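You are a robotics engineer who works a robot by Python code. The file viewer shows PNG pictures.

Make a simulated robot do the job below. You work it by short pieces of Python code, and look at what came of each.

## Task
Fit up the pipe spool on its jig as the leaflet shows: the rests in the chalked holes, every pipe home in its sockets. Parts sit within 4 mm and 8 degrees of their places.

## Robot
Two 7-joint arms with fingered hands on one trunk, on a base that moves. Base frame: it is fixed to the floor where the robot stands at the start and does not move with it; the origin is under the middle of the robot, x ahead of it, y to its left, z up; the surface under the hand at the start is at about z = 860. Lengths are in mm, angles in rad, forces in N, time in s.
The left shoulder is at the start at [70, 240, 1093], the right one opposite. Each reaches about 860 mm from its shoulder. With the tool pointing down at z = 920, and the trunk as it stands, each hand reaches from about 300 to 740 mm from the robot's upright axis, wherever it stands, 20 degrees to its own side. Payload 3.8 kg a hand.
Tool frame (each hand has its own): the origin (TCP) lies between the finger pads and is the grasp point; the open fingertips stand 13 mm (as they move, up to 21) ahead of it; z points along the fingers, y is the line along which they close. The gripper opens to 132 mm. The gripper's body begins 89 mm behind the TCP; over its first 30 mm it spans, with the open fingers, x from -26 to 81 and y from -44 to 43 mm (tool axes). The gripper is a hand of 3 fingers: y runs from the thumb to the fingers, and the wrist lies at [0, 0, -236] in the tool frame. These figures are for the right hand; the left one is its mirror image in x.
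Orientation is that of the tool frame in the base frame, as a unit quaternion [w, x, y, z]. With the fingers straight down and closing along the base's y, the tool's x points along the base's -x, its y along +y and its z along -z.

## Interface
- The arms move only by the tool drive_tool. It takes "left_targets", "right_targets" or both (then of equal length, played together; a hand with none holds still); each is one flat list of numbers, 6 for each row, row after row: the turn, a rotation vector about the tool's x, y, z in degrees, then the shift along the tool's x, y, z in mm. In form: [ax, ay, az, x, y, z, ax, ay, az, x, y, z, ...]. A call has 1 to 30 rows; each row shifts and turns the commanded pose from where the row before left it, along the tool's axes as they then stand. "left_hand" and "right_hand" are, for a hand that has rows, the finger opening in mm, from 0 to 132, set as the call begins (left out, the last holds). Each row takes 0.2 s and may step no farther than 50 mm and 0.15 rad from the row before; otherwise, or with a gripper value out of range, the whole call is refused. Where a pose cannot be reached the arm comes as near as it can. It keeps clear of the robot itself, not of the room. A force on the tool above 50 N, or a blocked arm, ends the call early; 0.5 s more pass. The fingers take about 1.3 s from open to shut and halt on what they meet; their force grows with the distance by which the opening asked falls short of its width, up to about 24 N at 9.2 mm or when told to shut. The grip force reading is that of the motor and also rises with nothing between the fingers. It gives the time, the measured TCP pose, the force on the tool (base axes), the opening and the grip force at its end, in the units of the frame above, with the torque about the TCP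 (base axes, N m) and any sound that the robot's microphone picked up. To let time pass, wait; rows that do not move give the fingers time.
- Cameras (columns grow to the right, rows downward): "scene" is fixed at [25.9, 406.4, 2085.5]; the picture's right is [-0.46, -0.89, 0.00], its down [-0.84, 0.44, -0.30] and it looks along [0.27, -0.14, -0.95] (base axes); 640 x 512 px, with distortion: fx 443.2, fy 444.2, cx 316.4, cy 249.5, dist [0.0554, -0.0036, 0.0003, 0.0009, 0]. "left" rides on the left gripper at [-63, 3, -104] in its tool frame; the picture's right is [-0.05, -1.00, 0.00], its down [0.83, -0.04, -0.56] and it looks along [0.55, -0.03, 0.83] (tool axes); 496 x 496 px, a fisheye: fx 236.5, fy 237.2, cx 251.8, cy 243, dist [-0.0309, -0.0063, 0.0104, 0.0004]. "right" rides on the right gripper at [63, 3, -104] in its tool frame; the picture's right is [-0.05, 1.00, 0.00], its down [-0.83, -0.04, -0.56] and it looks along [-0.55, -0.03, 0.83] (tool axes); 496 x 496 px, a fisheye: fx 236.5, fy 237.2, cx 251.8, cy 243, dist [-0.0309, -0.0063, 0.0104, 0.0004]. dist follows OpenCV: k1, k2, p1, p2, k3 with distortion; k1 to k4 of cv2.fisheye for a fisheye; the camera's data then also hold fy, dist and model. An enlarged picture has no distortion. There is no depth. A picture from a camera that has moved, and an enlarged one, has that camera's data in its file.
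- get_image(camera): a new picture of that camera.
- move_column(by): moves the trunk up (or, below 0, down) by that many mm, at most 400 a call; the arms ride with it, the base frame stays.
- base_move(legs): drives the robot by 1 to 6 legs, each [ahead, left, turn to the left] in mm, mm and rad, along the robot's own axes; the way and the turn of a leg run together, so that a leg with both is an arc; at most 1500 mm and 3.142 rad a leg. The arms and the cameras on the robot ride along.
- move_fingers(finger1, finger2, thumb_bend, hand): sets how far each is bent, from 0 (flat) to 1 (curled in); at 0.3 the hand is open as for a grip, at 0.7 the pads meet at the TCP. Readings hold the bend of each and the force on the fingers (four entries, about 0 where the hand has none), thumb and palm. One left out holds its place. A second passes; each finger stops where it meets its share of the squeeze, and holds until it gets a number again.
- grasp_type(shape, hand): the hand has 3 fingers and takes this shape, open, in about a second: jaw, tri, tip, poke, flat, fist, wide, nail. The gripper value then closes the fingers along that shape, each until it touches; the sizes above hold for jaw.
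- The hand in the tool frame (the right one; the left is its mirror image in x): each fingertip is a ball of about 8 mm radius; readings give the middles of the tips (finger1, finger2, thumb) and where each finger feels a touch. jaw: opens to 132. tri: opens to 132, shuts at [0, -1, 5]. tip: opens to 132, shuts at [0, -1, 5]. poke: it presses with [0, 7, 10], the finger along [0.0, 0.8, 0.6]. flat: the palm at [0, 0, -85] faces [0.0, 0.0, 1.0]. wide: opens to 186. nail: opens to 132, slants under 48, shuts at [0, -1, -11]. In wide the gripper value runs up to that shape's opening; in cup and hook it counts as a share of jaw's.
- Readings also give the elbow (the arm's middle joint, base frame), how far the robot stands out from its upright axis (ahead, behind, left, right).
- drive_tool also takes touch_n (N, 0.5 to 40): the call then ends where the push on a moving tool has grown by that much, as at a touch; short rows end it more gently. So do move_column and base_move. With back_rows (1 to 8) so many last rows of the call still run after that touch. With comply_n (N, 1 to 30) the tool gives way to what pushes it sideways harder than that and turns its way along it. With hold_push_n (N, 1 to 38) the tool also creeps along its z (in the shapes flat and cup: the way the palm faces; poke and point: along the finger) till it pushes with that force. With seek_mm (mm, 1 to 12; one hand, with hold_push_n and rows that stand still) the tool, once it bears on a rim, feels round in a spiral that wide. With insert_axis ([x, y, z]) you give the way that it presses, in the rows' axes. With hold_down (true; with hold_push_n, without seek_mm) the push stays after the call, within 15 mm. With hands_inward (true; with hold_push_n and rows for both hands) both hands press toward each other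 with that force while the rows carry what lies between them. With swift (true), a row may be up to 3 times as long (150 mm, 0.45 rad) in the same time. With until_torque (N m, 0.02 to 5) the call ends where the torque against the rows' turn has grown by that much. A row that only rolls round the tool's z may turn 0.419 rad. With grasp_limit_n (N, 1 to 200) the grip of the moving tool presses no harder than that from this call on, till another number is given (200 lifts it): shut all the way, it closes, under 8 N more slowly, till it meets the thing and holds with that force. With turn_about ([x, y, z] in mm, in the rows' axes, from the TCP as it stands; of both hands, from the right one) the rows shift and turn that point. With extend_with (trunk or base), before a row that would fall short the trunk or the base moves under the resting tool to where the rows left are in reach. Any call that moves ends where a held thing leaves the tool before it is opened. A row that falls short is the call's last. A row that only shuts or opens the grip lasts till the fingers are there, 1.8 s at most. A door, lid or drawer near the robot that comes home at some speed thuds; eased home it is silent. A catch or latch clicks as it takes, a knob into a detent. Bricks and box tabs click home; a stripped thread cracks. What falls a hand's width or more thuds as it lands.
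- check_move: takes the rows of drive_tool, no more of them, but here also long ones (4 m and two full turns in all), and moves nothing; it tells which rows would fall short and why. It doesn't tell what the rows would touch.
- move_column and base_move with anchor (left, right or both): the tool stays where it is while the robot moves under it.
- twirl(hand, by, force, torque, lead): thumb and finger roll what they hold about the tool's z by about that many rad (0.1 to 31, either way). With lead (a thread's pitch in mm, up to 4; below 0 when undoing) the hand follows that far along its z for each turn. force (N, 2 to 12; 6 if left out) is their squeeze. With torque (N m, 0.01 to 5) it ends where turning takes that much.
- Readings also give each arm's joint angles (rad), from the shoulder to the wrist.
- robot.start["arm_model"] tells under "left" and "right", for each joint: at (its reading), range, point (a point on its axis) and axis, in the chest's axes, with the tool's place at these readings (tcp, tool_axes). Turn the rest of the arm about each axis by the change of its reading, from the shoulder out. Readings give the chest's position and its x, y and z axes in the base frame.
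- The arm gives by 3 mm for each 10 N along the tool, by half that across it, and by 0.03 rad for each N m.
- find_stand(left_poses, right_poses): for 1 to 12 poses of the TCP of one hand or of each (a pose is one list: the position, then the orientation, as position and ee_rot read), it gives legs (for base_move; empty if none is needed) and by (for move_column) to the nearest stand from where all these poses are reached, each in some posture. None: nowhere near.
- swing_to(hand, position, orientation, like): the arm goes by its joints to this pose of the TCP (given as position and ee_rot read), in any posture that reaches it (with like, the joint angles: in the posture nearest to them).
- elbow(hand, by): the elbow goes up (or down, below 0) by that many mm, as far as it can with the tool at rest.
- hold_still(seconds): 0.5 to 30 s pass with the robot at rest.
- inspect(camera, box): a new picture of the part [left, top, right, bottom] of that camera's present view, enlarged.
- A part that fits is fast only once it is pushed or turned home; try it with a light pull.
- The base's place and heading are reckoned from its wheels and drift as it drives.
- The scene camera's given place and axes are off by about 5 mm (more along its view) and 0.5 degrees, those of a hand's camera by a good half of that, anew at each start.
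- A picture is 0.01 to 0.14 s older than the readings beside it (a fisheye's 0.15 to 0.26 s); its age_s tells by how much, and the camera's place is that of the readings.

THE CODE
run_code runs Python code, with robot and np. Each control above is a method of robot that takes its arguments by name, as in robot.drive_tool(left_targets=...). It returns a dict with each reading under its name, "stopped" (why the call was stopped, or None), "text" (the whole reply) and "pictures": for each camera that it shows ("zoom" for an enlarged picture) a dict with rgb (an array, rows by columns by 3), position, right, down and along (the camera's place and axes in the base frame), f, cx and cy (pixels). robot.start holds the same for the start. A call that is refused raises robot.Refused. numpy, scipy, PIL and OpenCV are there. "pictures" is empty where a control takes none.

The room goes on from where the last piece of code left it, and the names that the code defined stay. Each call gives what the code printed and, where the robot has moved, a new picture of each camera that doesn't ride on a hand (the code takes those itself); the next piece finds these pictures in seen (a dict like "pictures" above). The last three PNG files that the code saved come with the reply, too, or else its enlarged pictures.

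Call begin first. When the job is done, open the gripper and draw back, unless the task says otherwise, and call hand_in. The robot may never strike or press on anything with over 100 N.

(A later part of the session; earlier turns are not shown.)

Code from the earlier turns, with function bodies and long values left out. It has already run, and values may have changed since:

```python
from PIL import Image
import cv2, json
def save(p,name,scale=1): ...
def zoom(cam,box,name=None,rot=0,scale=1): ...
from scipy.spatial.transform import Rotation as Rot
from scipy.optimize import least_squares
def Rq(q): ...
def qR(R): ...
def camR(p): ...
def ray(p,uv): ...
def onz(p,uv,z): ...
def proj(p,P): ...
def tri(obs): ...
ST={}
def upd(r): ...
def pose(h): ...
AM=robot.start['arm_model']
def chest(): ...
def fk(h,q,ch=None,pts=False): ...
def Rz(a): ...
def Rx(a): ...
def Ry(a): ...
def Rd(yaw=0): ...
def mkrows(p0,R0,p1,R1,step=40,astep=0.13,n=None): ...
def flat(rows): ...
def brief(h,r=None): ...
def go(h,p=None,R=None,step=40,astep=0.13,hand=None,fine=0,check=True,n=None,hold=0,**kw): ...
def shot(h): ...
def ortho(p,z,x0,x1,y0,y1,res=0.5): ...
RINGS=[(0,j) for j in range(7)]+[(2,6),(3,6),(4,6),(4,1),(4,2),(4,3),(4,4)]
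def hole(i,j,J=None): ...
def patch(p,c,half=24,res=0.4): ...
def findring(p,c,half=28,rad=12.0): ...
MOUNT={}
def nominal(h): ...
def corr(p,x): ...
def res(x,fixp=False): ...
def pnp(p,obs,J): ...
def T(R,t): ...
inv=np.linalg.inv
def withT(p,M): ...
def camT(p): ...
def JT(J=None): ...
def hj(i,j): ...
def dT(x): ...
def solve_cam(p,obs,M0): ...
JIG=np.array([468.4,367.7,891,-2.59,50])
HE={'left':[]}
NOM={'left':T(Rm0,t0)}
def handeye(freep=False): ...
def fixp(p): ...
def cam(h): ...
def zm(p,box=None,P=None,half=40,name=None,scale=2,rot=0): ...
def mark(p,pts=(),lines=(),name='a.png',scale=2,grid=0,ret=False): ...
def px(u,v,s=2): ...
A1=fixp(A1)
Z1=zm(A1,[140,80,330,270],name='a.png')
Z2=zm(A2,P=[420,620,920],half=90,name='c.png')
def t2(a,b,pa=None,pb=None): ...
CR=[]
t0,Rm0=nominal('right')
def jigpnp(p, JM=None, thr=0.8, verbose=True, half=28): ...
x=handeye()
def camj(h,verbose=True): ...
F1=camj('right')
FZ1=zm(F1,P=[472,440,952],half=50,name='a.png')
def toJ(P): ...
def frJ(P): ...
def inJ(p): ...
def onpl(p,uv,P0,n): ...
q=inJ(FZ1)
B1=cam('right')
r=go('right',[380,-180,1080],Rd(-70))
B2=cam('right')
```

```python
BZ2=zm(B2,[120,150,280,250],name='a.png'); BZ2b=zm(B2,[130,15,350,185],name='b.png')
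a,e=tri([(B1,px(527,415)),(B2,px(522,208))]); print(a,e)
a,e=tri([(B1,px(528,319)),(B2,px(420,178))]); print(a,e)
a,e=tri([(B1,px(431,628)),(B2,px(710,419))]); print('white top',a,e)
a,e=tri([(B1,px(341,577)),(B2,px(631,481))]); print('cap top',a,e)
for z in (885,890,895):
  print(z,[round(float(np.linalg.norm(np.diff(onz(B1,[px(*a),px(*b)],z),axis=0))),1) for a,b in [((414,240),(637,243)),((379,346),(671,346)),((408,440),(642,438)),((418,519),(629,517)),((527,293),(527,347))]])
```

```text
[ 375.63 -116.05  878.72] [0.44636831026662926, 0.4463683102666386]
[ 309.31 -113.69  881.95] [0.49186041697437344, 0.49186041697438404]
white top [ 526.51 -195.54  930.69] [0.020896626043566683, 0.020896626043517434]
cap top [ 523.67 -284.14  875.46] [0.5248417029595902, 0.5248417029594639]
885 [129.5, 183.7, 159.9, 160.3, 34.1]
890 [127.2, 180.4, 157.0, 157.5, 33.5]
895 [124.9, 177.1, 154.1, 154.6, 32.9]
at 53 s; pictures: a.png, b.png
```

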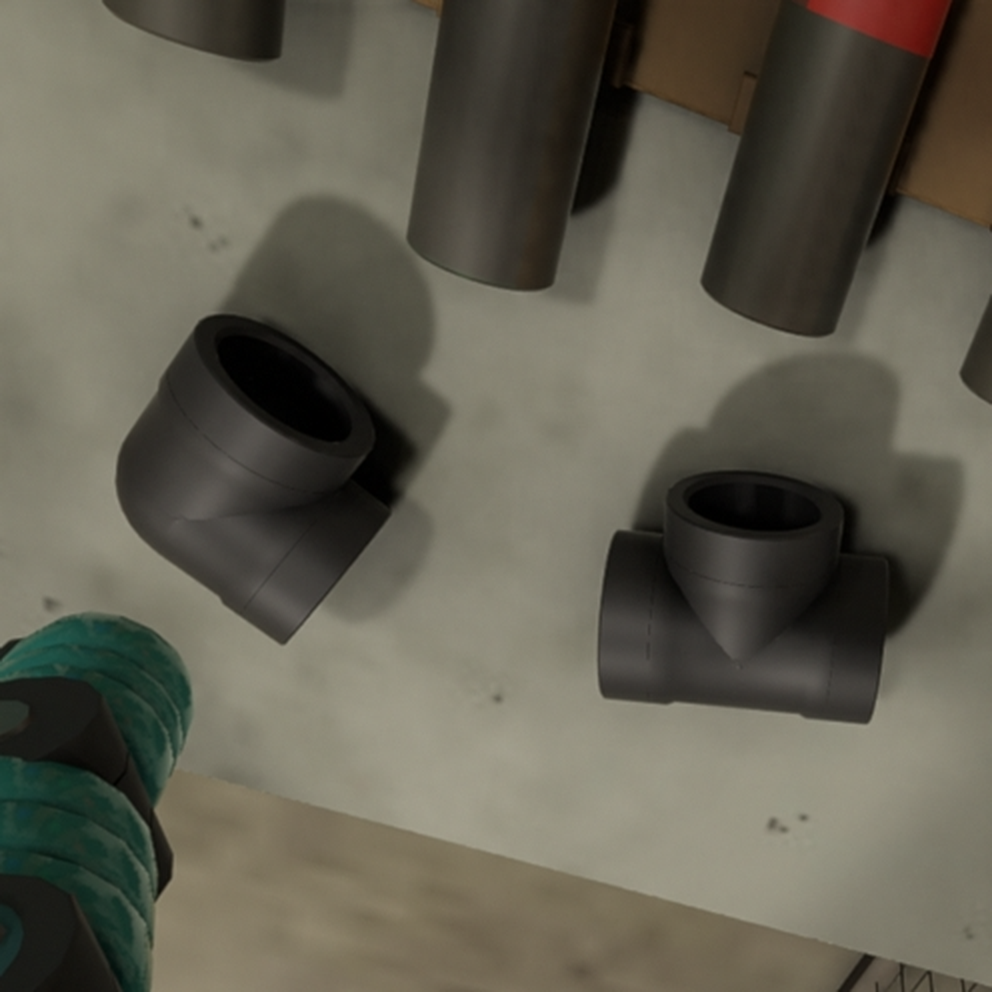

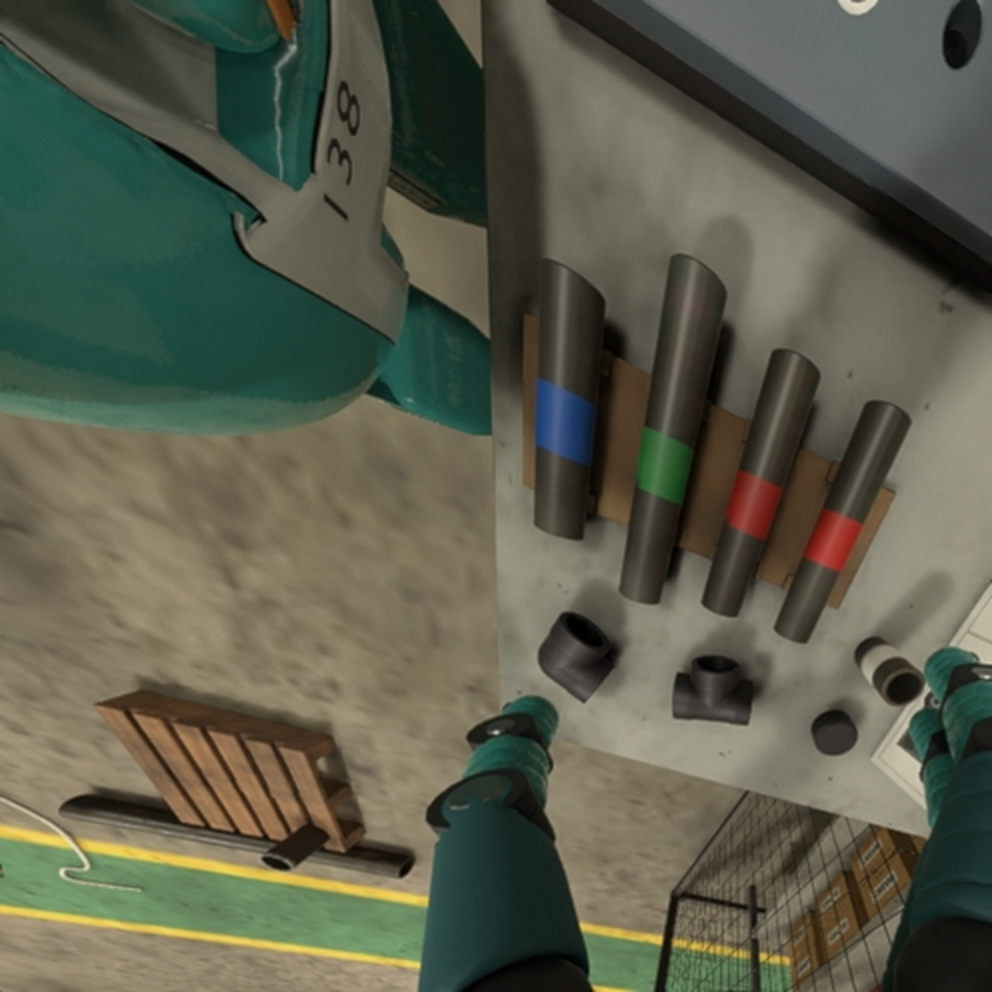

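```python
src=r'''
from scipy.ndimage import map_coordinates, gaussian_filter, binary_dilation
def perp(a):
    a=np.array(a,float); u=np.cross(a,[0,0,1.] if abs(a[2])<0.9 else [1.,0,0]); u/=np.linalg.norm(u); return u,np.cross(a,u)
def hit(pr,o,P):
    # does the segment o->P pass through primitive (slightly shrunk)?
    d=P-o; L=np.linalg.norm(d,axis=1); d=d/L[:,None]; e=0.35
    if pr[0]=='cyl':
        c0,c1,r=np.array(pr[1],float),np.array(pr[2],float),pr[3]-e; a=c1-c0; H=np.linalg.norm(a); a/=H
        w=o-c0; wa=w@a; da=d@a; dp=d-da[:,None]*a; wp=w-wa*a
        A=(dp*dp).sum(1)+1e-12; B=dp@wp; C=wp@wp-r*r; D=B*B-A*C; s=np.sqrt(np.maximum(D,0))
        t0=(-B-s)/A;t1=(-B+s)/A; da=np.where(abs(da)<1e-9,1e-9,da); u0=(e-wa)/da;u1=(H-e-wa)/da
        lo=np.maximum(t0,np.minimum(u0,u1)); hi=np.minimum(t1,np.maximum(u0,u1))
        return (D>0)&(lo<hi)&(lo<L)&(hi>0)
    if pr[0]=='sph':
        w=o-np.array(pr[1],float); B=d@w; D=B*B-(w@w-(pr[2]-e)**2); return (D>0)&(-B-np.sqrt(np.maximum(D,0))<L)
    if pr[0] in('box','obox'):
        lo_,hi_=np.array(pr[1],float)+e,np.array(pr[2],float)-e; dd=np.where(abs(d)<1e-9,1e-9,d)
        a=(lo_-o)/dd;b=(hi_-o)/dd; lo=np.minimum(a,b).max(1);hi=np.maximum(a,b).min(1); return (lo<hi)&(lo<L)&(hi>0)
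    if pr[0]=='hull':
        E=pr[1]; den=d@E[:,:3].T; den=np.where(abs(den)<1e-9,1e-9,den); t=-(E[:,:3]@o+E[:,3]+e)/den
        lo=np.where(den<0,t,-1e9).max(1); hi=np.where(den>0,t,1e9).min(1); return (lo<hi)&(lo<L)&(hi>0)
    return np.zeros(len(P),bool)
def samples(model,o):
    Ps=[];Ts=[]
    def seg(a,b,n):
        a=np.array(a,float);b=np.array(b,float); t=(np.arange(n)+.5)/n; Ps.append(a+(b-a)*t[:,None]); Ts.append(np.tile((b-a)/np.linalg.norm(b-a),(n,1)))
    def circ(c,a,r,n=48):
        u,v=perp(a); t=np.arange(n)*2*np.pi/n; Ps.append(np.array(c,float)+r*(np.outer(np.cos(t),u)+np.outer(np.sin(t),v))); Ts.append(np.outer(-np.sin(t),u)+np.outer(np.cos(t),v))
    for pr in model:
        k=pr[0]
        if k=='cyl':
            c0,c1,r=np.array(pr[1],float),np.array(pr[2],float),pr[3]; a=(c1-c0)/np.linalg.norm(c1-c0); opt=pr[4] if len(pr)>4 else {}
            if opt.get('c0',1): circ(c0,a,r)
            if opt.get('c1',1): circ(c1,a,r)
            if opt.get('n',12):
                w=o-c0; w=w-(w@a)*a; D=max(np.linalg.norm(w),r+1e-3); u=w/np.linalg.norm(w); v=np.cross(a,u); c=r/D; s=np.sqrt(1-c*c)
                for sg in(1,-1): off=r*(c*u+sg*s*v); seg(c0+off,c1+off,opt.get('n',12))
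        elif k=='circ': circ(pr[1],pr[2],pr[3])
        elif k=='seg': seg(pr[1],pr[2],pr[3] if len(pr)>3 else 12)
        elif k=='sph':
            c=np.array(pr[1],float); w=o-c; D=np.linalg.norm(w); r=pr[2]; circ(c+w/D*r*r/D,w/D,r*np.sqrt(1-r*r/D/D))
        elif k=='box':
            lo,hi=pr[1],pr[2]
            for ax in range(3):
                for s1 in(lo,hi):
                    for s2 in(lo,hi):
                        a=np.zeros(3);a[(ax+1)%3]=s1[(ax+1)%3];a[(ax+2)%3]=s2[(ax+2)%3];b=a.copy();a[ax]=lo[ax];b[ax]=hi[ax]; seg(a,b,pr[3] if len(pr)>3 else 10)
    return np.vstack(Ps),np.vstack(Ts)
def visible(model,o,P):
    v=np.ones(len(P),bool)
    for pr in model: v&=~hit(pr,o,P)
    return v
def prep(p):
    if '_g' not in p:
        im=p['rgb'].astype(np.float32); p['_g']=gaussian_filter(np.sqrt(im+4),(0.7,0.7,0))
        s=gaussian_filter(im,(1,1,0)); r,g,b=s[...,0],s[...,1],s[...,2]
        m=(g>1.3*r+4)&(b>0.68*g)&(b<1.15*g)
        if 'dist' in p and len(p['dist'])==4:
            yy,xx=np.mgrid[:im.shape[0],:im.shape[1]]; m|=np.hypot(xx-p['cx'],yy-p['cy'])>250
        p['_m']=binary_dilation(m,iterations=3)
    return p['_g'],p['_m']
def fit(pics,mf,x0,rng=(5,3,1.5,1.0,0.7),prior=None,name=None,thr=0.12,scale=2,verbose=True,occ=None,keep=None):
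    # mf(x)->(4x4 pose, model); rng: search ranges in mm
    x=np.array(x0,float); x0=x.copy()
    for it,rg in enumerate(rng):
        M,model=mf(x); Mi=inv(M); data=[]
        for p in pics:
            g,mask=prep(p); o=Mi[:3,:3]@p['position']+Mi[:3,3]
            P,Tn=samples(model,o); vis=visible(model,o,P)
            if keep is not None: vis&=keep(P)
            W=P@M[:3,:3].T+M[:3,3]
            if occ is not None: vis&=visible(occ,np.array(p['position'],float),W)
            vis&=(W-p['position'])@np.array(p['along'])>5
            uv=proj(p,W); t=proj(p,W+0.2*Tn@M[:3,:3].T)-uv
            mmpx=np.linalg.norm(W-p['position'],axis=1)/p['f']; tl=np.linalg.norm(t,axis=1)+1e-9; vis&=tl*mmpx/0.2>0.15
            t/=tl[:,None]; n=np.c_[-t[:,1],t[:,0]]
            H,Wd=mask.shape; vis&=(uv[:,0]>4)&(uv[:,0]<Wd-5)&(uv[:,1]>4)&(uv[:,1]<H-5)
            idx=np.where(vis)[0]
            if len(idx)==0: data.append((p,idx,np.zeros((0,2)),np.zeros((0,2)),np.zeros(0),uv[idx])); continue
            R_=max(rg/np.median(mmpx[idx]),1.8); s=np.arange(-R_-1,R_+1.01,0.25)
            Q=uv[idx,None,:]+n[idx,None,:]*s[None,:,None]; pr_=0
            for dt in(-1.5,0,1.5):
                QQ=Q+dt*t[idx,None,:]
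                pr_=pr_+np.stack([map_coordinates(g[...,c],[QQ[...,1],QQ[...,0]],order=1,mode='nearest') for c in range(3)],-1)/3
            G=np.linalg.norm(pr_[:,8:]-pr_[:,:-8],axis=2)/2; ss=s[4:-4]
            pk=np.zeros_like(G,bool); pk[:,1:-1]=(G[:,1:-1]>=G[:,:-2])&(G[:,1:-1]>=G[:,2:])
            sc=np.sqrt(G)*pk*np.exp(-0.5*(ss/R_*1.2)**2); j=sc.argmax(1); ar=np.arange(len(idx)); gm=G[ar,j]*pk[ar,j]
            E=uv[idx]+n[idx]*ss[j][:,None]
            ok=(gm>thr)&~mask[np.clip(E[:,1].round().astype(int),0,H-1),np.clip(E[:,0].round().astype(int),0,Wd-1)]
            w=np.clip(gm/0.6,0.25,1)*mmpx[idx]
            data.append((p,idx[ok],E[ok],n[idx][ok],w[ok],uv[idx]))
        def f(x):
            M,model=mf(x); Mi=inv(M); out=[]
            for p,idx,E,n,w,_ in data:
                if len(idx)==0: continue
                P,_=samples(model,Mi[:3,:3]@p['position']+Mi[:3,3]); W=P[idx]@M[:3,:3].T+M[:3,3]
                out.append(((proj(p,W).reshape(-1,2)-E)*n).sum(1)*w)
            if prior is not None: out.append((x-x0)/np.array(prior)*0.3)
            return np.concatenate(out)
        s=least_squares(f,x,loss='cauchy',f_scale=max(0.15,rg*0.2),max_nfev=25); x=s.x
    if verbose: print('fit',x.round(2).tolist(),'n',[len(d[1]) for d in data],'med',np.median(abs(s.fun)).round(3),'in',(abs(s.fun)<0.3).mean().round(2))
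    if name:
        ims=[]
        for p,idx,E,n,w,uv in data:
            im=cv2.resize(p['rgb'].astype(np.uint8),None,fx=scale,fy=scale,interpolation=cv2.INTER_CUBIC)
            im=(255*(im/255.)**0.7).astype(np.uint8)
            M,model=mf(x); Mi=inv(M); o=Mi[:3,:3]@p['position']+Mi[:3,3]; P,_=samples(model,o); v=visible(model,o,P); 
            if v.sum()>1:
              for a in proj(p,P[v]@M[:3,:3].T+M[:3,3]): 
                if abs(a).max()<5000: cv2.circle(im,(int(((a[0]+.5)*scale-.5)*16),int(((a[1]+.5)*scale-.5)*16)),24,(0,255,0),-1,cv2.LINE_AA,4)
            ims.append(im)
        Hh=max(i.shape[0] for i in ims); Image.fromarray(np.hstack([np.pad(i,((0,Hh-i.shape[0]),(0,0),(0,0))) for i in ims])).save(name)
    return x
'''
exec(src)
def m_pipe(L,r=16.7,band=15): 
    return [('cyl',[-L/2,0,0],[L/2,0,0],r,{'n':30}),('circ',[-band,0,0],[1,0,0],r),('circ',[band,0,0],[1,0,0],r),('circ',[L/2,0,0],[1,0,0],13.3),('circ',[-L/2,0,0],[1,0,0],13.3)]
def m_socket(a,R=23.3,A=35,rb=22.3,bore=17.4,sl=13):
    a=np.array(a,float)
    return [('cyl',a*(A-sl),a*A,R,{'c0':0,'n':6}),('cyl',a*0,a*(A-sl),rb,{'c0':0,'c1':0,'n':6}),('circ',a*A,a,bore)]
def m_elbow(R=23.3,A=35,rb=22.3,bore=17.4): return m_socket([1,0,0],R,A,rb,bore)+m_socket([0,1,0],R,A,rb,bore)+[('sph',[0,0,0],rb)]
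def m_tee(R=23.3,A=35,rb=22.3,bore=17.4): return m_socket([1,0,0],R,A,rb,bore)+m_socket([-1,0,0],R,A,rb,bore)+m_socket([0,1,0],R,A,rb,bore)
PIPES={}
for n,x0 in [('blue',[246,-111,880,87.5,135,16.7,16]),('green',[309,-113,880,87.5,185,16.7,16]),('red1',[375,-116,880,87.5,160,16.7,16]),('red2',[440,-119,880,87.5,160,16.7,16])]:
    PIPES[n]=fit([B1,B2],lambda x:(T(Rz(x[3]),x[:3]),m_pipe(x[4],x[5],x[6])),x0,name='a.png',scale=1)
TEE=fit([B1,B2,BZ2],lambda x:(T(Rz(x[3]),x[:3]),m_tee(*x[4:])),[388,-282,876,17,23.3,35,22.3,17.4],rng=(8,5,3,2,1,.7),name='b.png',scale=1)
EL3=fit([B1,B2,BZ2],lambda x:(T(Rz(x[3]),x[:3]),m_elbow(*x[4:])),[255,-280,876,-22,23.3,35,22.3,17.4],rng=(8,5,3,2,1,.7),name='c.png',scale=1)
```

```text
fit [243.44, -111.71, 883.5, 87.76, 126.86, 16.65, 16.42] n [156, 157] med 0.297 in 0.51
fit [308.25, -114.31, 882.73, 87.63, 177.54, 16.41, 16.37] n [151, 148] med 0.303 in 0.49
fit [373.56, -116.83, 883.2, 87.6, 152.21, 16.37, 16.32] n [153, 156] med 0.295 in 0.53
fit [438.8, -119.58, 883.1, 87.62, 152.06, 16.37, 16.66] n [156, 159] med 0.296 in 0.52
fit [387.59, -277.8, 880.86, 10.18, 22.11, 36.31, 22.03, 21.85] n [234, 219, 171] med 0.305 in 0.49
fit [247.49, -279.34, 879.91, -27.58, 23.06, 35.83, 22.01, 22.76] n [153, 184, 165] med 0.334 in 0.45
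at 53 s; pictures: a.png, b.png, c.png
```

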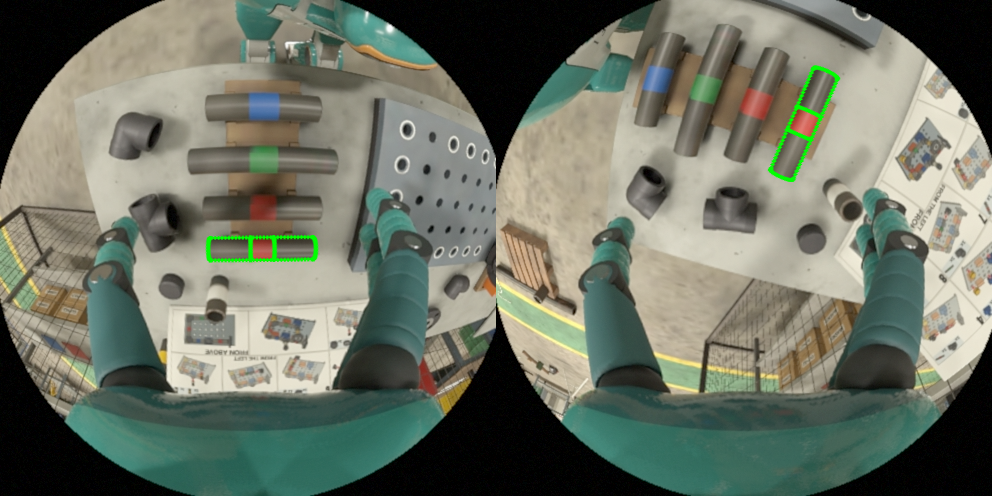

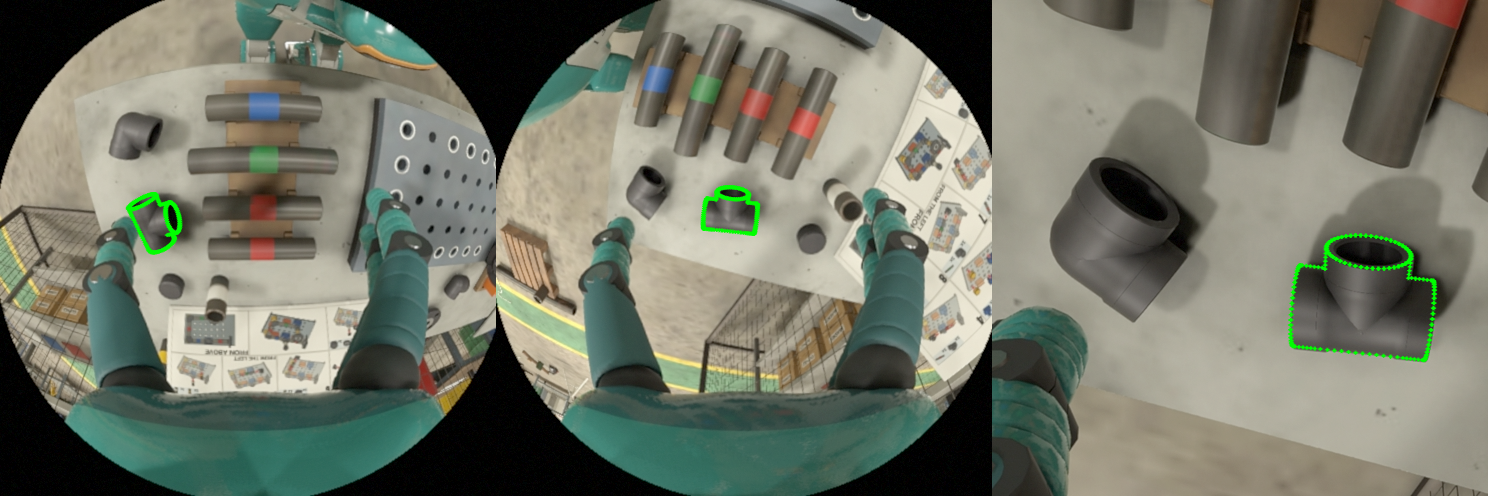

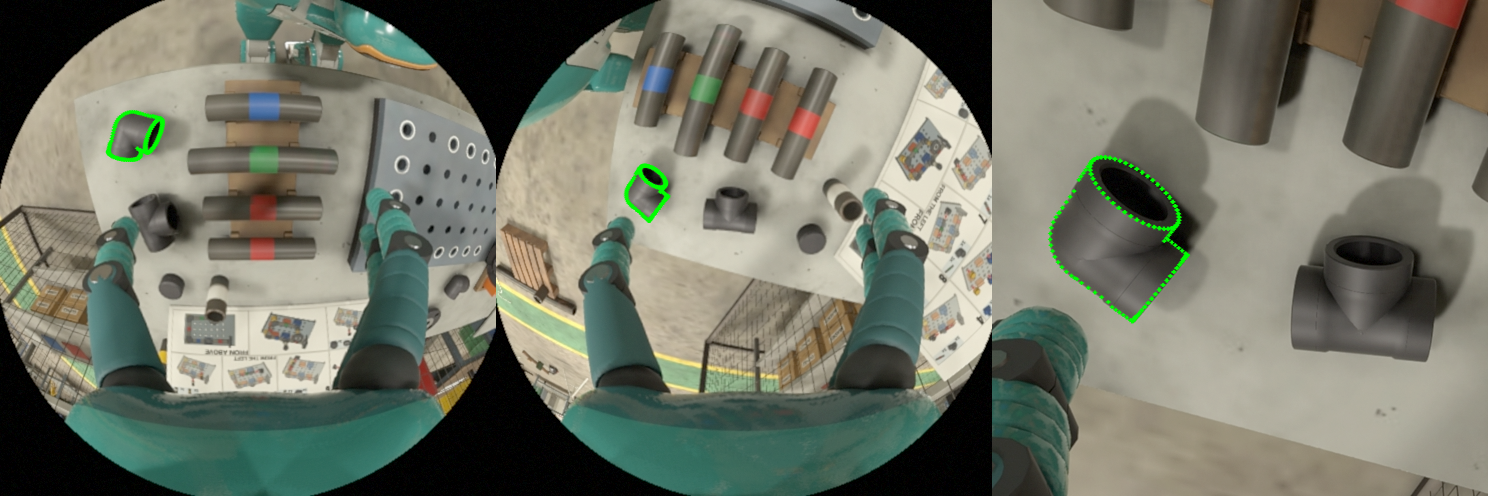

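```python
print('floor pipes',onz(A1,[px(320,650),px(500,655),px(380,690),px(622,678),px(480,765),px(690,690),px(345,700),px(150,700)],20))
print('robot wheels',onz(B1,[px(483,100),px(548,100),px(625,110),px(685,120)],60))
def P7(p,R): return [float(v) for v in p]+qR(R)
picks=[P7([576,555,915],Rd(0)),P7([291,567,915],Rd(0)),P7([582,655,905],Rd(0)),P7([295,666,905],Rd(0))]
places=[P7(frJ([0,-25,30]),Rd(-92)),P7(frJ([0,-225,30]),Rd(-92)),P7(frJ([-125,-300,30]),Rd(0)),P7(frJ([-200,-175,30]),Rd(-92)),P7(frJ([-200,-300,30]),Rd(0))]
print(robot.find_stand(left_poses=picks+places)['text'])
print(robot.find_stand(left_poses=picks)['text'])
print(robot.find_stand(left_poses=places)['text'])
print(robot.find_stand(left_poses=places+picks[:2])['text'])
z=zoom('scene',[0,150,420,500],'a.png',0,1.5)
```

```text
floor pipes [[-1144.07  1313.27    20.  ]
 [-1066.76   532.84    20.  ]
 [-1423.16  1080.06    20.  ]
 [-1245.93   -21.31    20.  ]
 [-2278.66   598.97    20.  ]
 [-1399.62  -418.82    20.  ]
 [-1570.52  1286.3     20.  ]
 [-2248.9   3033.62    20.  ]]
robot wheels [[ -33.68 -153.32   60.  ]
 [ -29.07  -11.27   60.  ]
 [ -12.98  161.75   60.  ]
 [  -6.32  306.78   60.  ]]
legs: [[0.0, 225.0, 0.0], [0.0, 0.0, -0.262]]
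by: -100.0
legs: [[0.0, 225.0, 0.0], [0.0, 0.0, -0.524]]
by: -100.0
legs: []
by: -100.0
legs: [[0.0, 150.0, 0.0], [0.0, 0.0, -0.262]]
by: -100.0
at 53 s; pictures: scene, a.png
```

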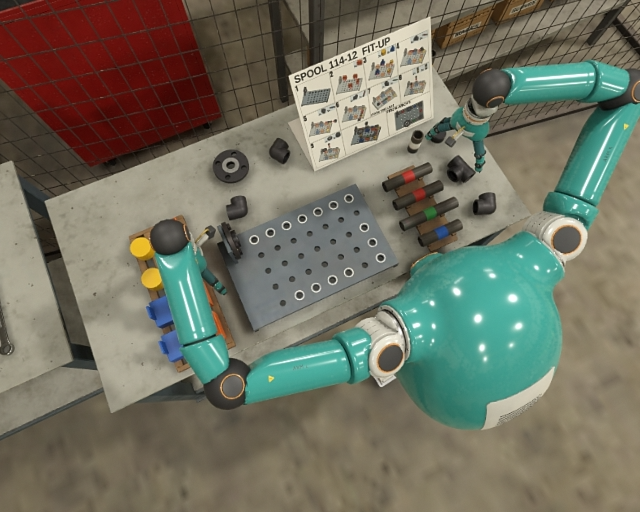

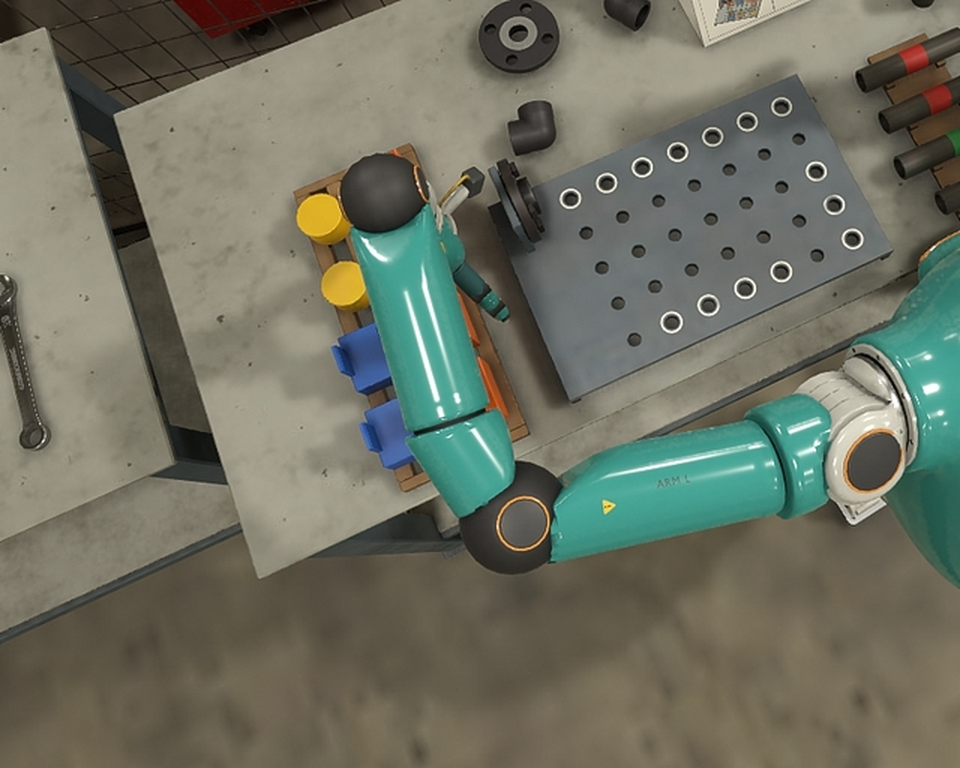

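```python
r=go('right',[320,-330,1080],Rd(-30)); print(brief('right',r), ST['right_joint angles'])
r=go('left',[400,430,1090],Rd(0)); print(brief('left',r), ST['left_joint angles'])
r=upd(robot.base_move(legs=[[0,130,0]])); print(r['stopped'],ST['robot x, y, heading'],ST['stands out'],ST['chest position']); print(brief('left'))
def reach(h,p,R,via=None):
    p0,R0=pose(h); rows=[]
    for pp,RR in (via or [])+[(p,R)]:
        rows+=mkrows(p0,R0,np.array(pp,float),RR,step=100,astep=0.4); p0,R0=np.array(pp,float),RR
    t=robot.check_move(**{h+'_targets':flat(rows)})['text'].split('\n')[0]; return t
for P in picks+places:
    print(np.array(P[:3]),reach('left',P[:3],Rq(P[3:]),via=[([P[0],P[1],1040],Rq(P[3:]))]))
```

```text
right p=[ 321.3 -331.5 1080.4] z=[ 0.  0. -1.] yaw=-30.1 F=[-0.1, -0.4, -0.4] T=[0.03, 0.0, -0.01] w=132.1 gf=0.0 [2.328, 1.913, -1.292, 2.218, 2.173, -1.862, -0.14]
left p=[ 399.1  427.4 1090.2] z=[ 0.  0. -1.] yaw=-0.1 F=[-0.4, 1.1, -0.3] T=[-0.03, 0.05, 0.03] w=131.8 gf=0.0 [-0.326, 1.997, 1.175, 1.669, -1.152, 1.89, -1.117]
None [2.8, 133.5, -0.0] [487.0, 280.0, 601.0, 608.0] [34.4, 132.6, 1100.3]
left p=[ 400.6  562.4 1088. ] z=[ 0. -0. -1.] yaw=-0.2 F=[-0.5, -0.1, 0.3] T=[-0.05, 0.01, -0.03] w=131.8 gf=0.1
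[576. 555. 915.] every row is in reach
[291. 567. 915.] every row is in reach
[582. 655. 905.] left hand would fall short: row 3, 4 (row 3: joint 2 at its end (1 is at the shoulder); short by 21.0 mm and 0.0 rad; another posture of the arm reaches the last pose; with extend_with the robot looks for a place from which the rows are in reach)
[295. 666. 905.] every row is in reach
[467.37 344.12 922.03] every row is in reach
[458.88 144.3  922.03] left hand would fall short: row 4, 5, 6, 7 (row 4: joint 2 at its end (1 is at the shoulder); short by 70.0 mm and 0.262 rad; another posture of the arm reaches the last pose; with extend_with the robot looks for a place from which the rows are in reach)
[330.81  74.68 922.03] left hand would fall short: row 4, 5, 6, 7 (row 4: joint 2 at its end (1 is at the shoulder); short by 87.0 mm and 0.0 rad; another posture of the arm reaches the last pose; with extend_with the robot looks for a place from which the rows are in reach)
[261.18 202.75 922.03] left hand would fall short: row 5, 6, 7 (row 5: joint 2 at its end (1 is at the shoulder); short by 37.0 mm and 0.157 rad; another posture of the arm reaches the last pose; with extend_with the robot looks for a place from which the rows are in reach)
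[255.88  77.86 922.03] left hand would fall short: row 5, 6, 7, 8 (row 5: joint 2 at its end (1 is at the shoulder); short by 85.0 mm and 0.0 rad; another posture of the arm reaches the last pose; with extend_with the robot looks for a place from which the rows are in reach)
at 59 s; pictures: scene
```

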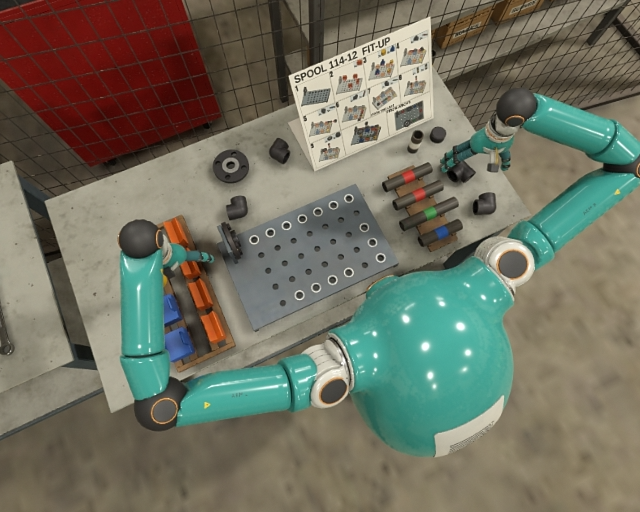

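```python
def ik(h,p,R,q0,ch=None,w=0.3,elz=None):
    rg=np.array(AM[h]['range']); q0=np.clip(q0,rg[:,0]+0.021,rg[:,1]-0.021)
    def f(q):
        a,b,P=fk(h,q,ch,pts=True)
        return np.r_[a-p,Rot.from_matrix(b.T@R).as_rotvec()*200,(q-q0)*w, [] if elz is None else [(P[3,2]-elz)*0.05]]
    s=least_squares(f,q0,bounds=(rg[:,0]+0.02,rg[:,1]-0.02)); return s.x,float(np.linalg.norm(s.fun[:6])),fk(h,s.x,ch,pts=True)[2][3]
q0=np.array([2.4,1.2,-1.3,2.0,-1.0,1.7,-0.9])
for P in [P7([420,430,1080],Rd(0))]+picks+places:
    q,e,el=ik('left',np.array(P[:3]),Rq(P[3:]),q0); print(np.array(P[:3]),q,round(e,1),el)
```

```text
[ 420.  430. 1080.] [ 2.32  1.62 -1.4   1.94 -1.09  1.8  -0.69] 0.0 [ 216.36  633.41 1235.12]
[576. 555. 915.] [ 1.96  1.41 -1.59  1.29 -1.31  1.47 -1.29] 0.0 [ 283.16  611.07 1174.92]
[291. 567. 915.] [ 2.07  2.29 -1.7   2.35 -1.38  1.45 -1.1 ] 0.0 [  13.9   675.11 1182.66]
[582. 655. 905.] [ 1.88  1.39 -1.59  0.95 -1.27  1.48 -1.62] 0.0 [ 286.58  611.97 1159.47]
[295. 666. 905.] [ 2.04  2.34 -1.78  2.07 -1.39  1.42 -1.45] 0.0 [  -1.39  671.79 1181.01]
[467.37 344.12 922.03] [ 2.01  1.33 -1.45  1.98 -1.36  1.46 -2.1 ] 0.0 [ 301.51  591.67 1184.4 ]
[458.88 144.3  922.03] [ 2.12  0.77 -1.44  1.76 -1.36  1.47 -1.74] 0.0 [ 389.21  434.2  1182.31]
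[330.81  74.68 922.03] [ 2.33  0.59 -1.53  2.   -1.27  1.29  0.27] 0.0 [ 381.81  360.04 1231.71]
[261.18 202.75 922.03] [ 1.63  0.65 -0.81  2.49 -1.42  1.99 -1.02] 1.5 [ 387.36  443.26 1034.42]
[255.88  77.86 922.03] [ 2.41  0.53 -1.5   2.18 -1.27  1.22  0.52] 0.0 [ 372.32  337.1  1251.3 ]
at 59 s; pictures: none, as the robot has not moved
```

```python
r=go('left',[400,500,1130],Rd(0)); print(ST['left_joint angles'])
q,e,el=ik('left',np.array([400,480,1130]),Rd(0),[2.32,1.62,-1.4,1.94,-1.09,1.8,-0.69]); print(q,e,el)
try:
    r=upd(robot.swing_to(hand='left',position=[400,480,1130],orientation=qR(Rd(0)),like=[float(v) for v in q])); print(brief('left',r),ST['left_joint angles'])
except robot.Refused as e: print('refused',e)
for P in picks+places:
    print(np.array(P[:3]),reach('left',P[:3],Rq(P[3:]),via=[([P[0],P[1],1040],Rq(P[3:]))]))
```

```text
[-0.258, 2.14, 1.204, 1.655, -1.03, 1.918, -0.97]
[ 2.39  1.71 -1.35  1.84 -1.06  1.98 -0.81] 0.0001292816913435033 [ 187.68  645.35 1235.9 ]
left p=[ 400.9  480.1 1129.1] z=[ 0. -0. -1.] yaw=0.2 F=[-0.3, 0.1, -0.8] T=[0.01, -0.01, -0.02] w=131.8 gf=0.1 [2.37, 1.71, -1.325, 1.845, -1.063, 1.976, -0.808]
[576. 555. 915.] every row is in reach
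[291. 567. 915.] every row is in reach
[582. 655. 905.] every row is in reach
[295. 666. 905.] every row is in reach
[467.37 344.12 922.03] every row is in reach
[458.88 144.3  922.03] every row is in reach
[330.81  74.68 922.03] every row is in reach
[261.18 202.75 922.03] every row is in reach
[255.88  77.86 922.03] every row is in reach
at 66 s; pictures: scene
```

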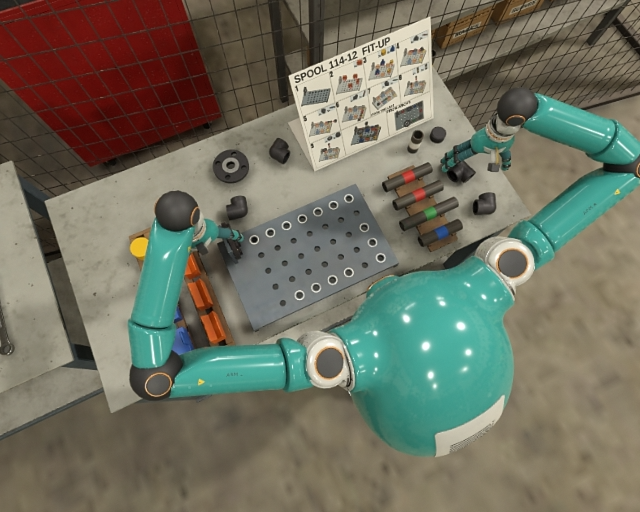

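```python
JIG0=JIG.copy()
def relocate(ps):
    global JIG
    Js=[]
    for p in ps:
        M,n=jigpnp(p,verbose=False,half=34)
        if M is None or n<6: print('few rings',n); continue
        cm=p['Tt']@MOUNT[p['h']]; Jm=cm@inv(M)
        yaw=np.degrees(np.arctan2(Jm[1,0],Jm[0,0])); Js.append((yaw,cm[:3,3],M[:3,3]))
    yaw=np.mean([j[0] for j in Js]); ts=np.array([j[1]-Rz(yaw)@j[2] for j in Js])
    print('yaws',np.array([j[0] for j in Js]),'ts',ts.round(1).tolist())
    JIG=np.r_[ts.mean(0),yaw,50]; print('JIG',JIG)
def grip(h,w,n=1,**kw):
    r=upd(robot.drive_tool(**{h+'_targets':[0]*6*n,h+'_hand':float(w)},**kw)); return r
ps=[]
r=go('left',[420,300,1080],Rd(0)); ps.append(cam('left'))
r=go('left',[400,230,1050],Rd(-45)); ps.append(cam('left'))
r=go('left',[380,200,1050],Rd(-90)); ps.append(cam('left'))
r=go('left',[430,250,1030],Rd(10)); ps.append(cam('left'))
relocate(ps)
FT=[]
for w in (100,70,50,34,0):
    r=grip('left',w); p=cam('left'); FT.append((p,np.array(ST['left_fingertips']))); print(w,ST['left_grip_width'],ST['left_fingertips'],ST['left_bend'])
    if w==34:
        z=zm(p,[150,170,350,370]); tips=np.array(ST['left_fingertips'])@p['Tt'][:3,:3].T+p['Tt'][:3,3]
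        L=[]
        for t in tips:
            P,_=samples([('sph',t,8)],z['position']); L.append(np.vstack([P,P[:1]]))
        mark(z,lines=L,name='a.png')
r=grip('left',70)
```

```text
yaws [-2.4  -2.33 -2.41 -2.4 ] ts [[467.5, 371.1, 891.1], [468.7, 372.1, 891.3], [469.0, 371.5, 892.1], [468.1, 371.0, 891.8]]
JIG [468.32 371.4  891.58  -2.38  50.  ]
100 98.4 [[-12.4, 57.7, 5.6], [12.5, 58.2, 5.9], [-0.2, -58.9, 3.9]] [0.4, 0.4, 0.41]
70 70.0 [[-12.1, 42.4, 5.3], [11.4, 42.8, 5.1], [0.0, -44.1, 4.2]] [0.49, 0.49, 0.49]
50 50.8 [[-12.0, 34.2, 5.4], [12.2, 33.9, 4.8], [-0.8, -35.2, 3.3]] [0.55, 0.55, 0.55]
34 34.4 [[-11.6, 23.5, 5.0], [12.2, 24.1, 4.4], [0.9, -26.2, 4.6]] [0.6, 0.6, 0.6]
0 0.1 [[-11.6, 0.0, 3.7], [12.4, -0.6, 3.9], [0.1, -3.4, 1.5]] [0.73, 0.73, 0.73]
at 86 s; pictures: scene, a.png
```

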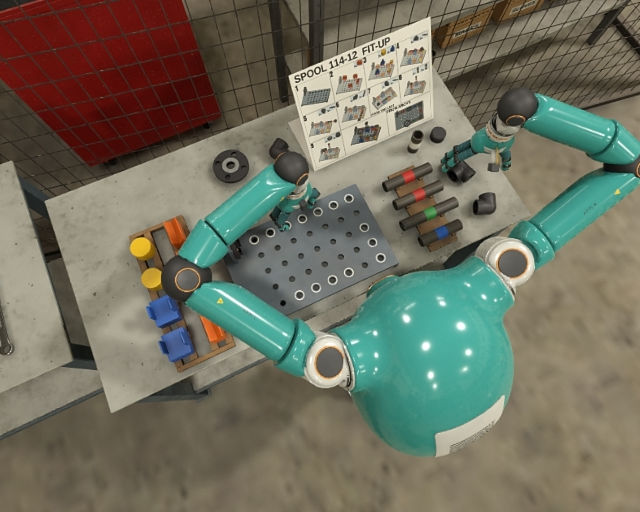

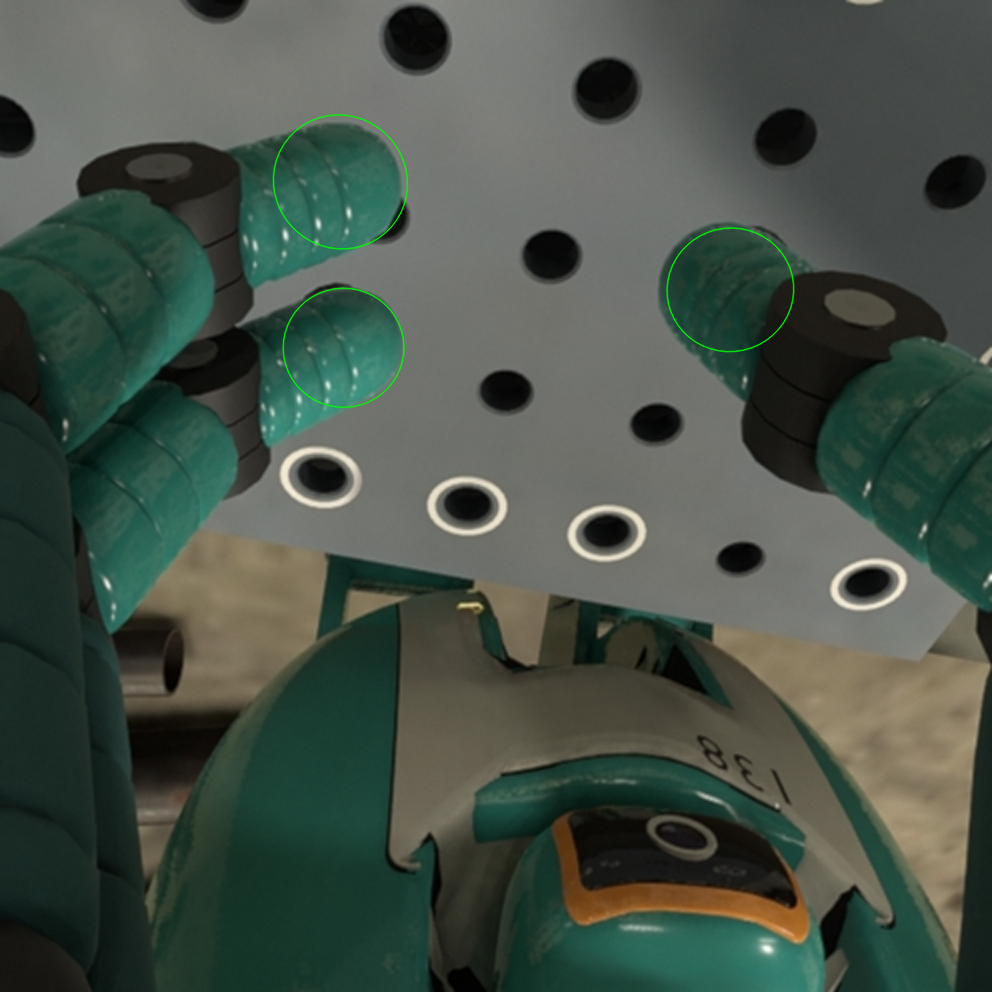

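```python
from scipy.spatial import ConvexHull
_hc={}
def m_orange(l=35,w=17,H=51.5,V=36.5,fl=2):
    key=(round(l),round(w),round(H),round(V))
    if key not in _hc:
        _hc[key]=[('hull',ConvexHull([[sx*l,s*y,z] for sx in(-1,1) for y,z in[(0,0),(w,0),(w,H),(w-fl,H),(0,V)]]).equations) for s in(-1,1)]
    m=list(_hc[key])+[('obox',[-l,-w,0],[l,w,V])]
    prof=[(-w,0),(-w,H),(-w+fl,H),(0,V),(w-fl,H),(w,H),(w,0),(-w,0)]
    for sx in(-1,1):
        for a,b in zip(prof[:-1],prof[1:]):
            if abs(a[0]-b[0])+abs(a[1]-b[1])>5: m.append(('seg',[sx*l,*a],[sx*l,*b],10))
    for y,z in [(-w,0),(-w,H),(0,V),(w,H),(w,0)]: m.append(('seg',[-l,y,z],[l,y,z],20))
    return m
def m_blue(l=34.5,w=29,H=36.5,tl=16,tw=4.5,TH=74): return [('box',[-l,-w,0],[l,w,H],14),('box',[-tl,-w,H],[tl,-w+tw,TH],6),('box',[-tl,w-tw,H],[tl,w,TH],6)]
def m_yellow(r=27.5,H=36.5): return [('cyl',[0,0,0],[0,0,H],r)]
x=fit([Z1,Z2],lambda x:(T(Rz(x[3]),x[:3]),m_orange(*x[4:])),[386.4,563.3,884,-2.4,35,17,51.5,36.5],rng=(2,1,0.7),name='a.png',scale=1)
x=fit([Z1,Z2],lambda x:(T(Rz(x[3]),x[:3]),m_blue(*x[4:])),[390.7,662,884,-2.4,34.5,29,36.5,16,4.5,74],rng=(2,1,0.7),name='b.png',scale=1)
x=fit([Z1,Z2],lambda x:(T(Rz(0),x[:3]),m_yellow(*x[3:])),[486,658,884,27.5,36.5],rng=(3,2,1,0.7))
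r=go('left',[420,400,1080],Rd(-2.4)); r=go('left',[386,565,1010],Rd(-2.4)); print(brief('left',r))
p=cam('left'); z=zm(p,P=[386,565,915],half=80)
O=fit([z],lambda x:(T(Rz(x[3]),x[:3]),m_orange()),[386.4,565.5,884,-2.4],rng=(4,2,1,0.7),name='c.png',prior=[9,9,1,9])
```

```text
fit [386.73, 563.3, 882.6, -2.45, 34.88, 16.98, 52.43, 37.36] n [158, 159] med 0.074 in 0.76
fit [391.33, 661.51, 883.68, -2.57, 34.27, 28.43, 38.84, 15.79, 4.38, 75.33] n [183, 197] med 0.194 in 0.61
fit [485.87, 657.94, 884.49, 27.52, 35.81] n [90, 75] med 0.176 in 0.65
left p=[ 387.6  563.1 1009.5] z=[-0. -0. -1.] yaw=-2.5 F=[-0.3, -0.5, -0.4] T=[0.05, -0.02, 0.01] w=69.5 gf=0.0
fit [387.77, 563.95, 882.8, -2.5] n [131] med 0.05 in 0.97
at 89 s; pictures: scene, a.png, b.png, c.png
```

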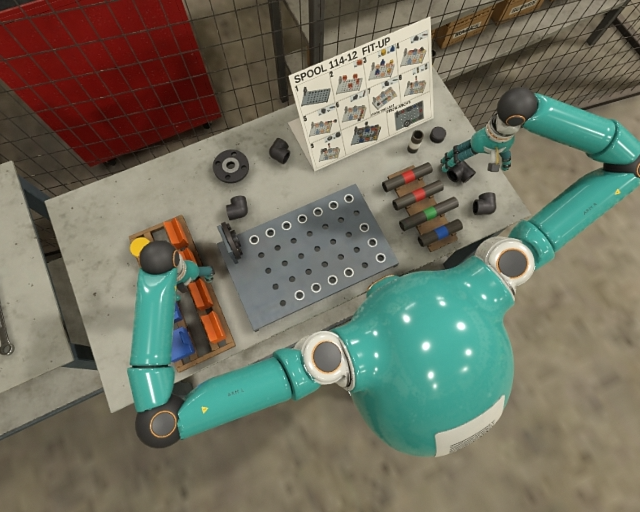

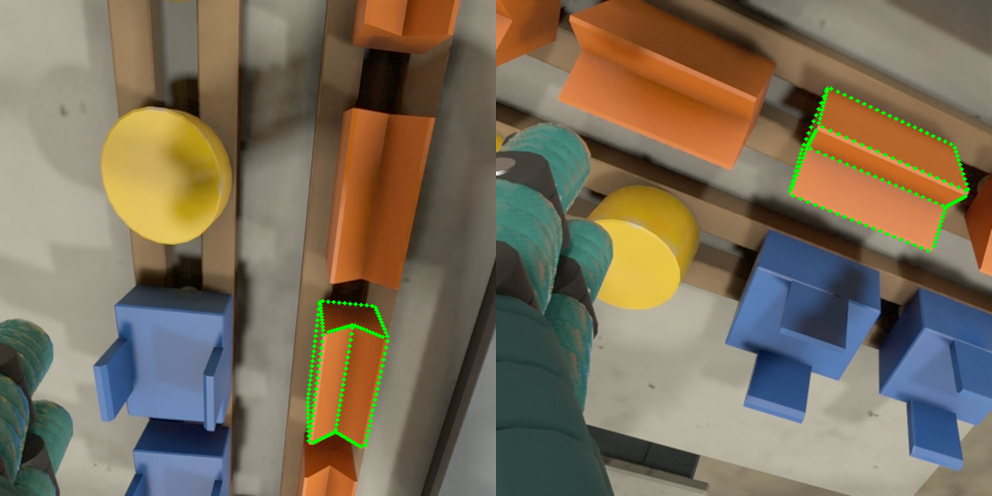

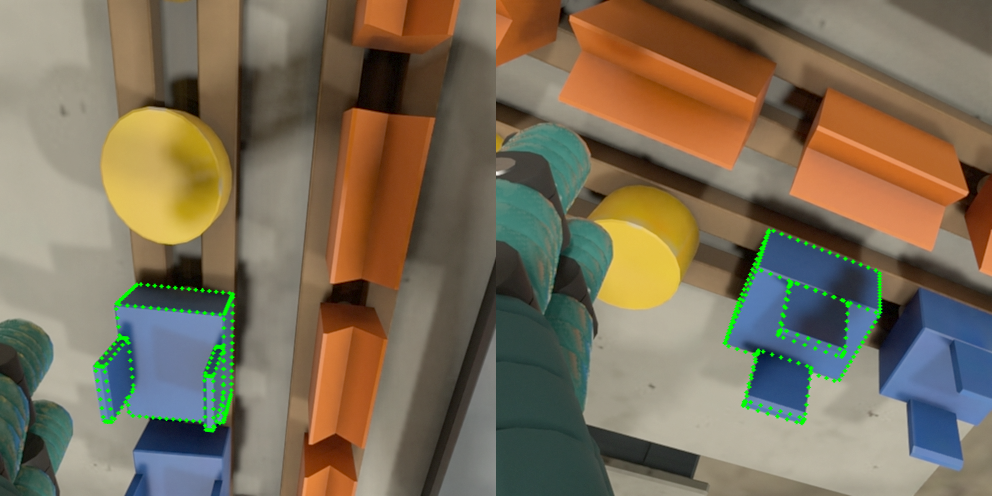

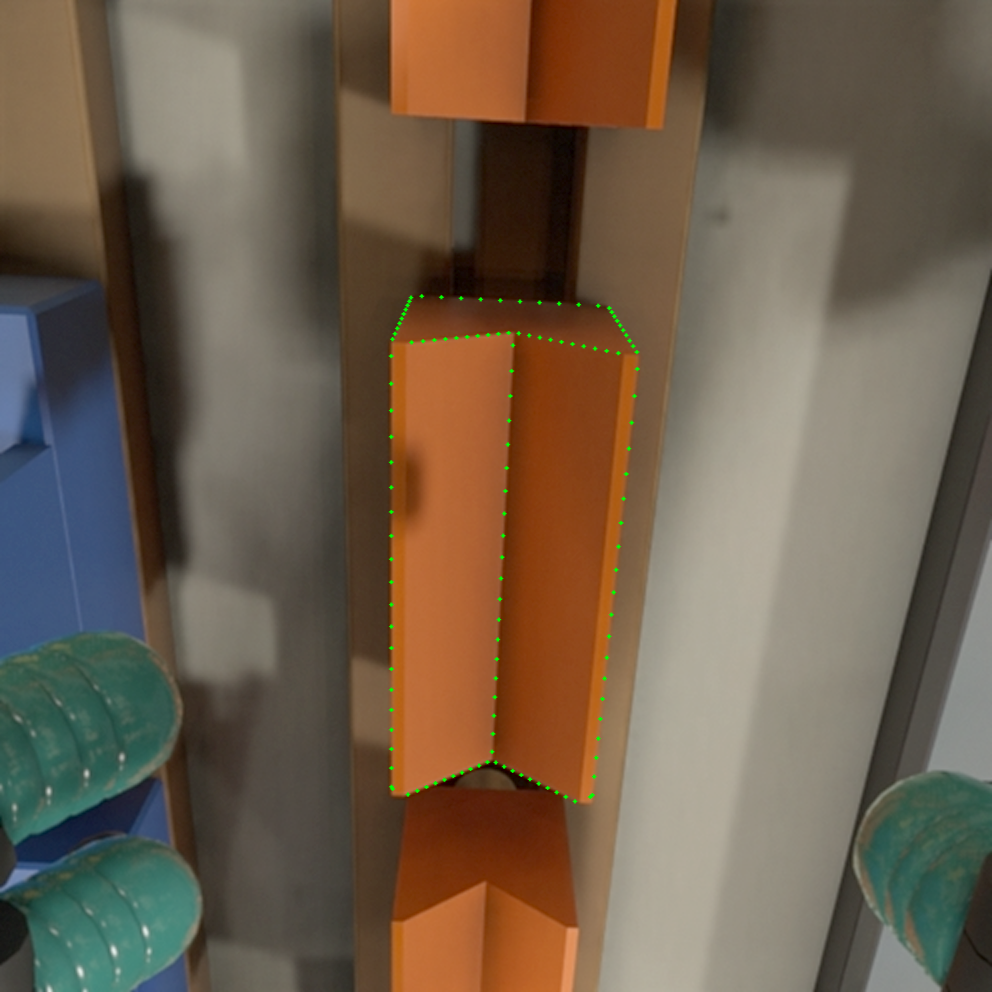

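```python
def orthoT(p,Tt,xpl,res=0.4):
    ys=np.arange(100,-100,-res); zs=np.arange(-100,30,res); Z,Y=np.meshgrid(zs,ys,indexing='ij')
    P=np.c_[np.full(Y.size,xpl),Y.ravel(),Z.ravel()]@Tt[:3,:3].T+Tt[:3,3]
    uv=proj(p,P).reshape(Y.shape+(2,)).astype(np.float32); im=cv2.remap(p['rgb'].astype(np.uint8),uv[...,0],uv[...,1],cv2.INTER_CUBIC)
    im=(255*(im/255.)**0.7).astype(np.uint8)
    for y in range(-80,100,20):
        c=int((100-y)/res); im[::4,c]=(255,255,0); cv2.putText(im,str(y),(c-10,12),0,0.35,(255,255,255))
    for z in range(-80,30,20):
        c=int((z+100)/res); im[c,::4]=(255,255,0); cv2.putText(im,str(z),(0,c),0,0.35,(255,255,255))
    return im
ims=[np.hstack([orthoT(FT[k][0],FT[k][0]['Tt'],-21)[:,:250],orthoT(FT[k][0],FT[k][0]['Tt'],-10)[:,250:]]) for k in (0,1,2,3)]
Image.fromarray(np.vstack([np.hstack(ims[:2]),np.hstack(ims[2:])])).save('a.png')
```

```text
at 89 s; pictures: a.png
```

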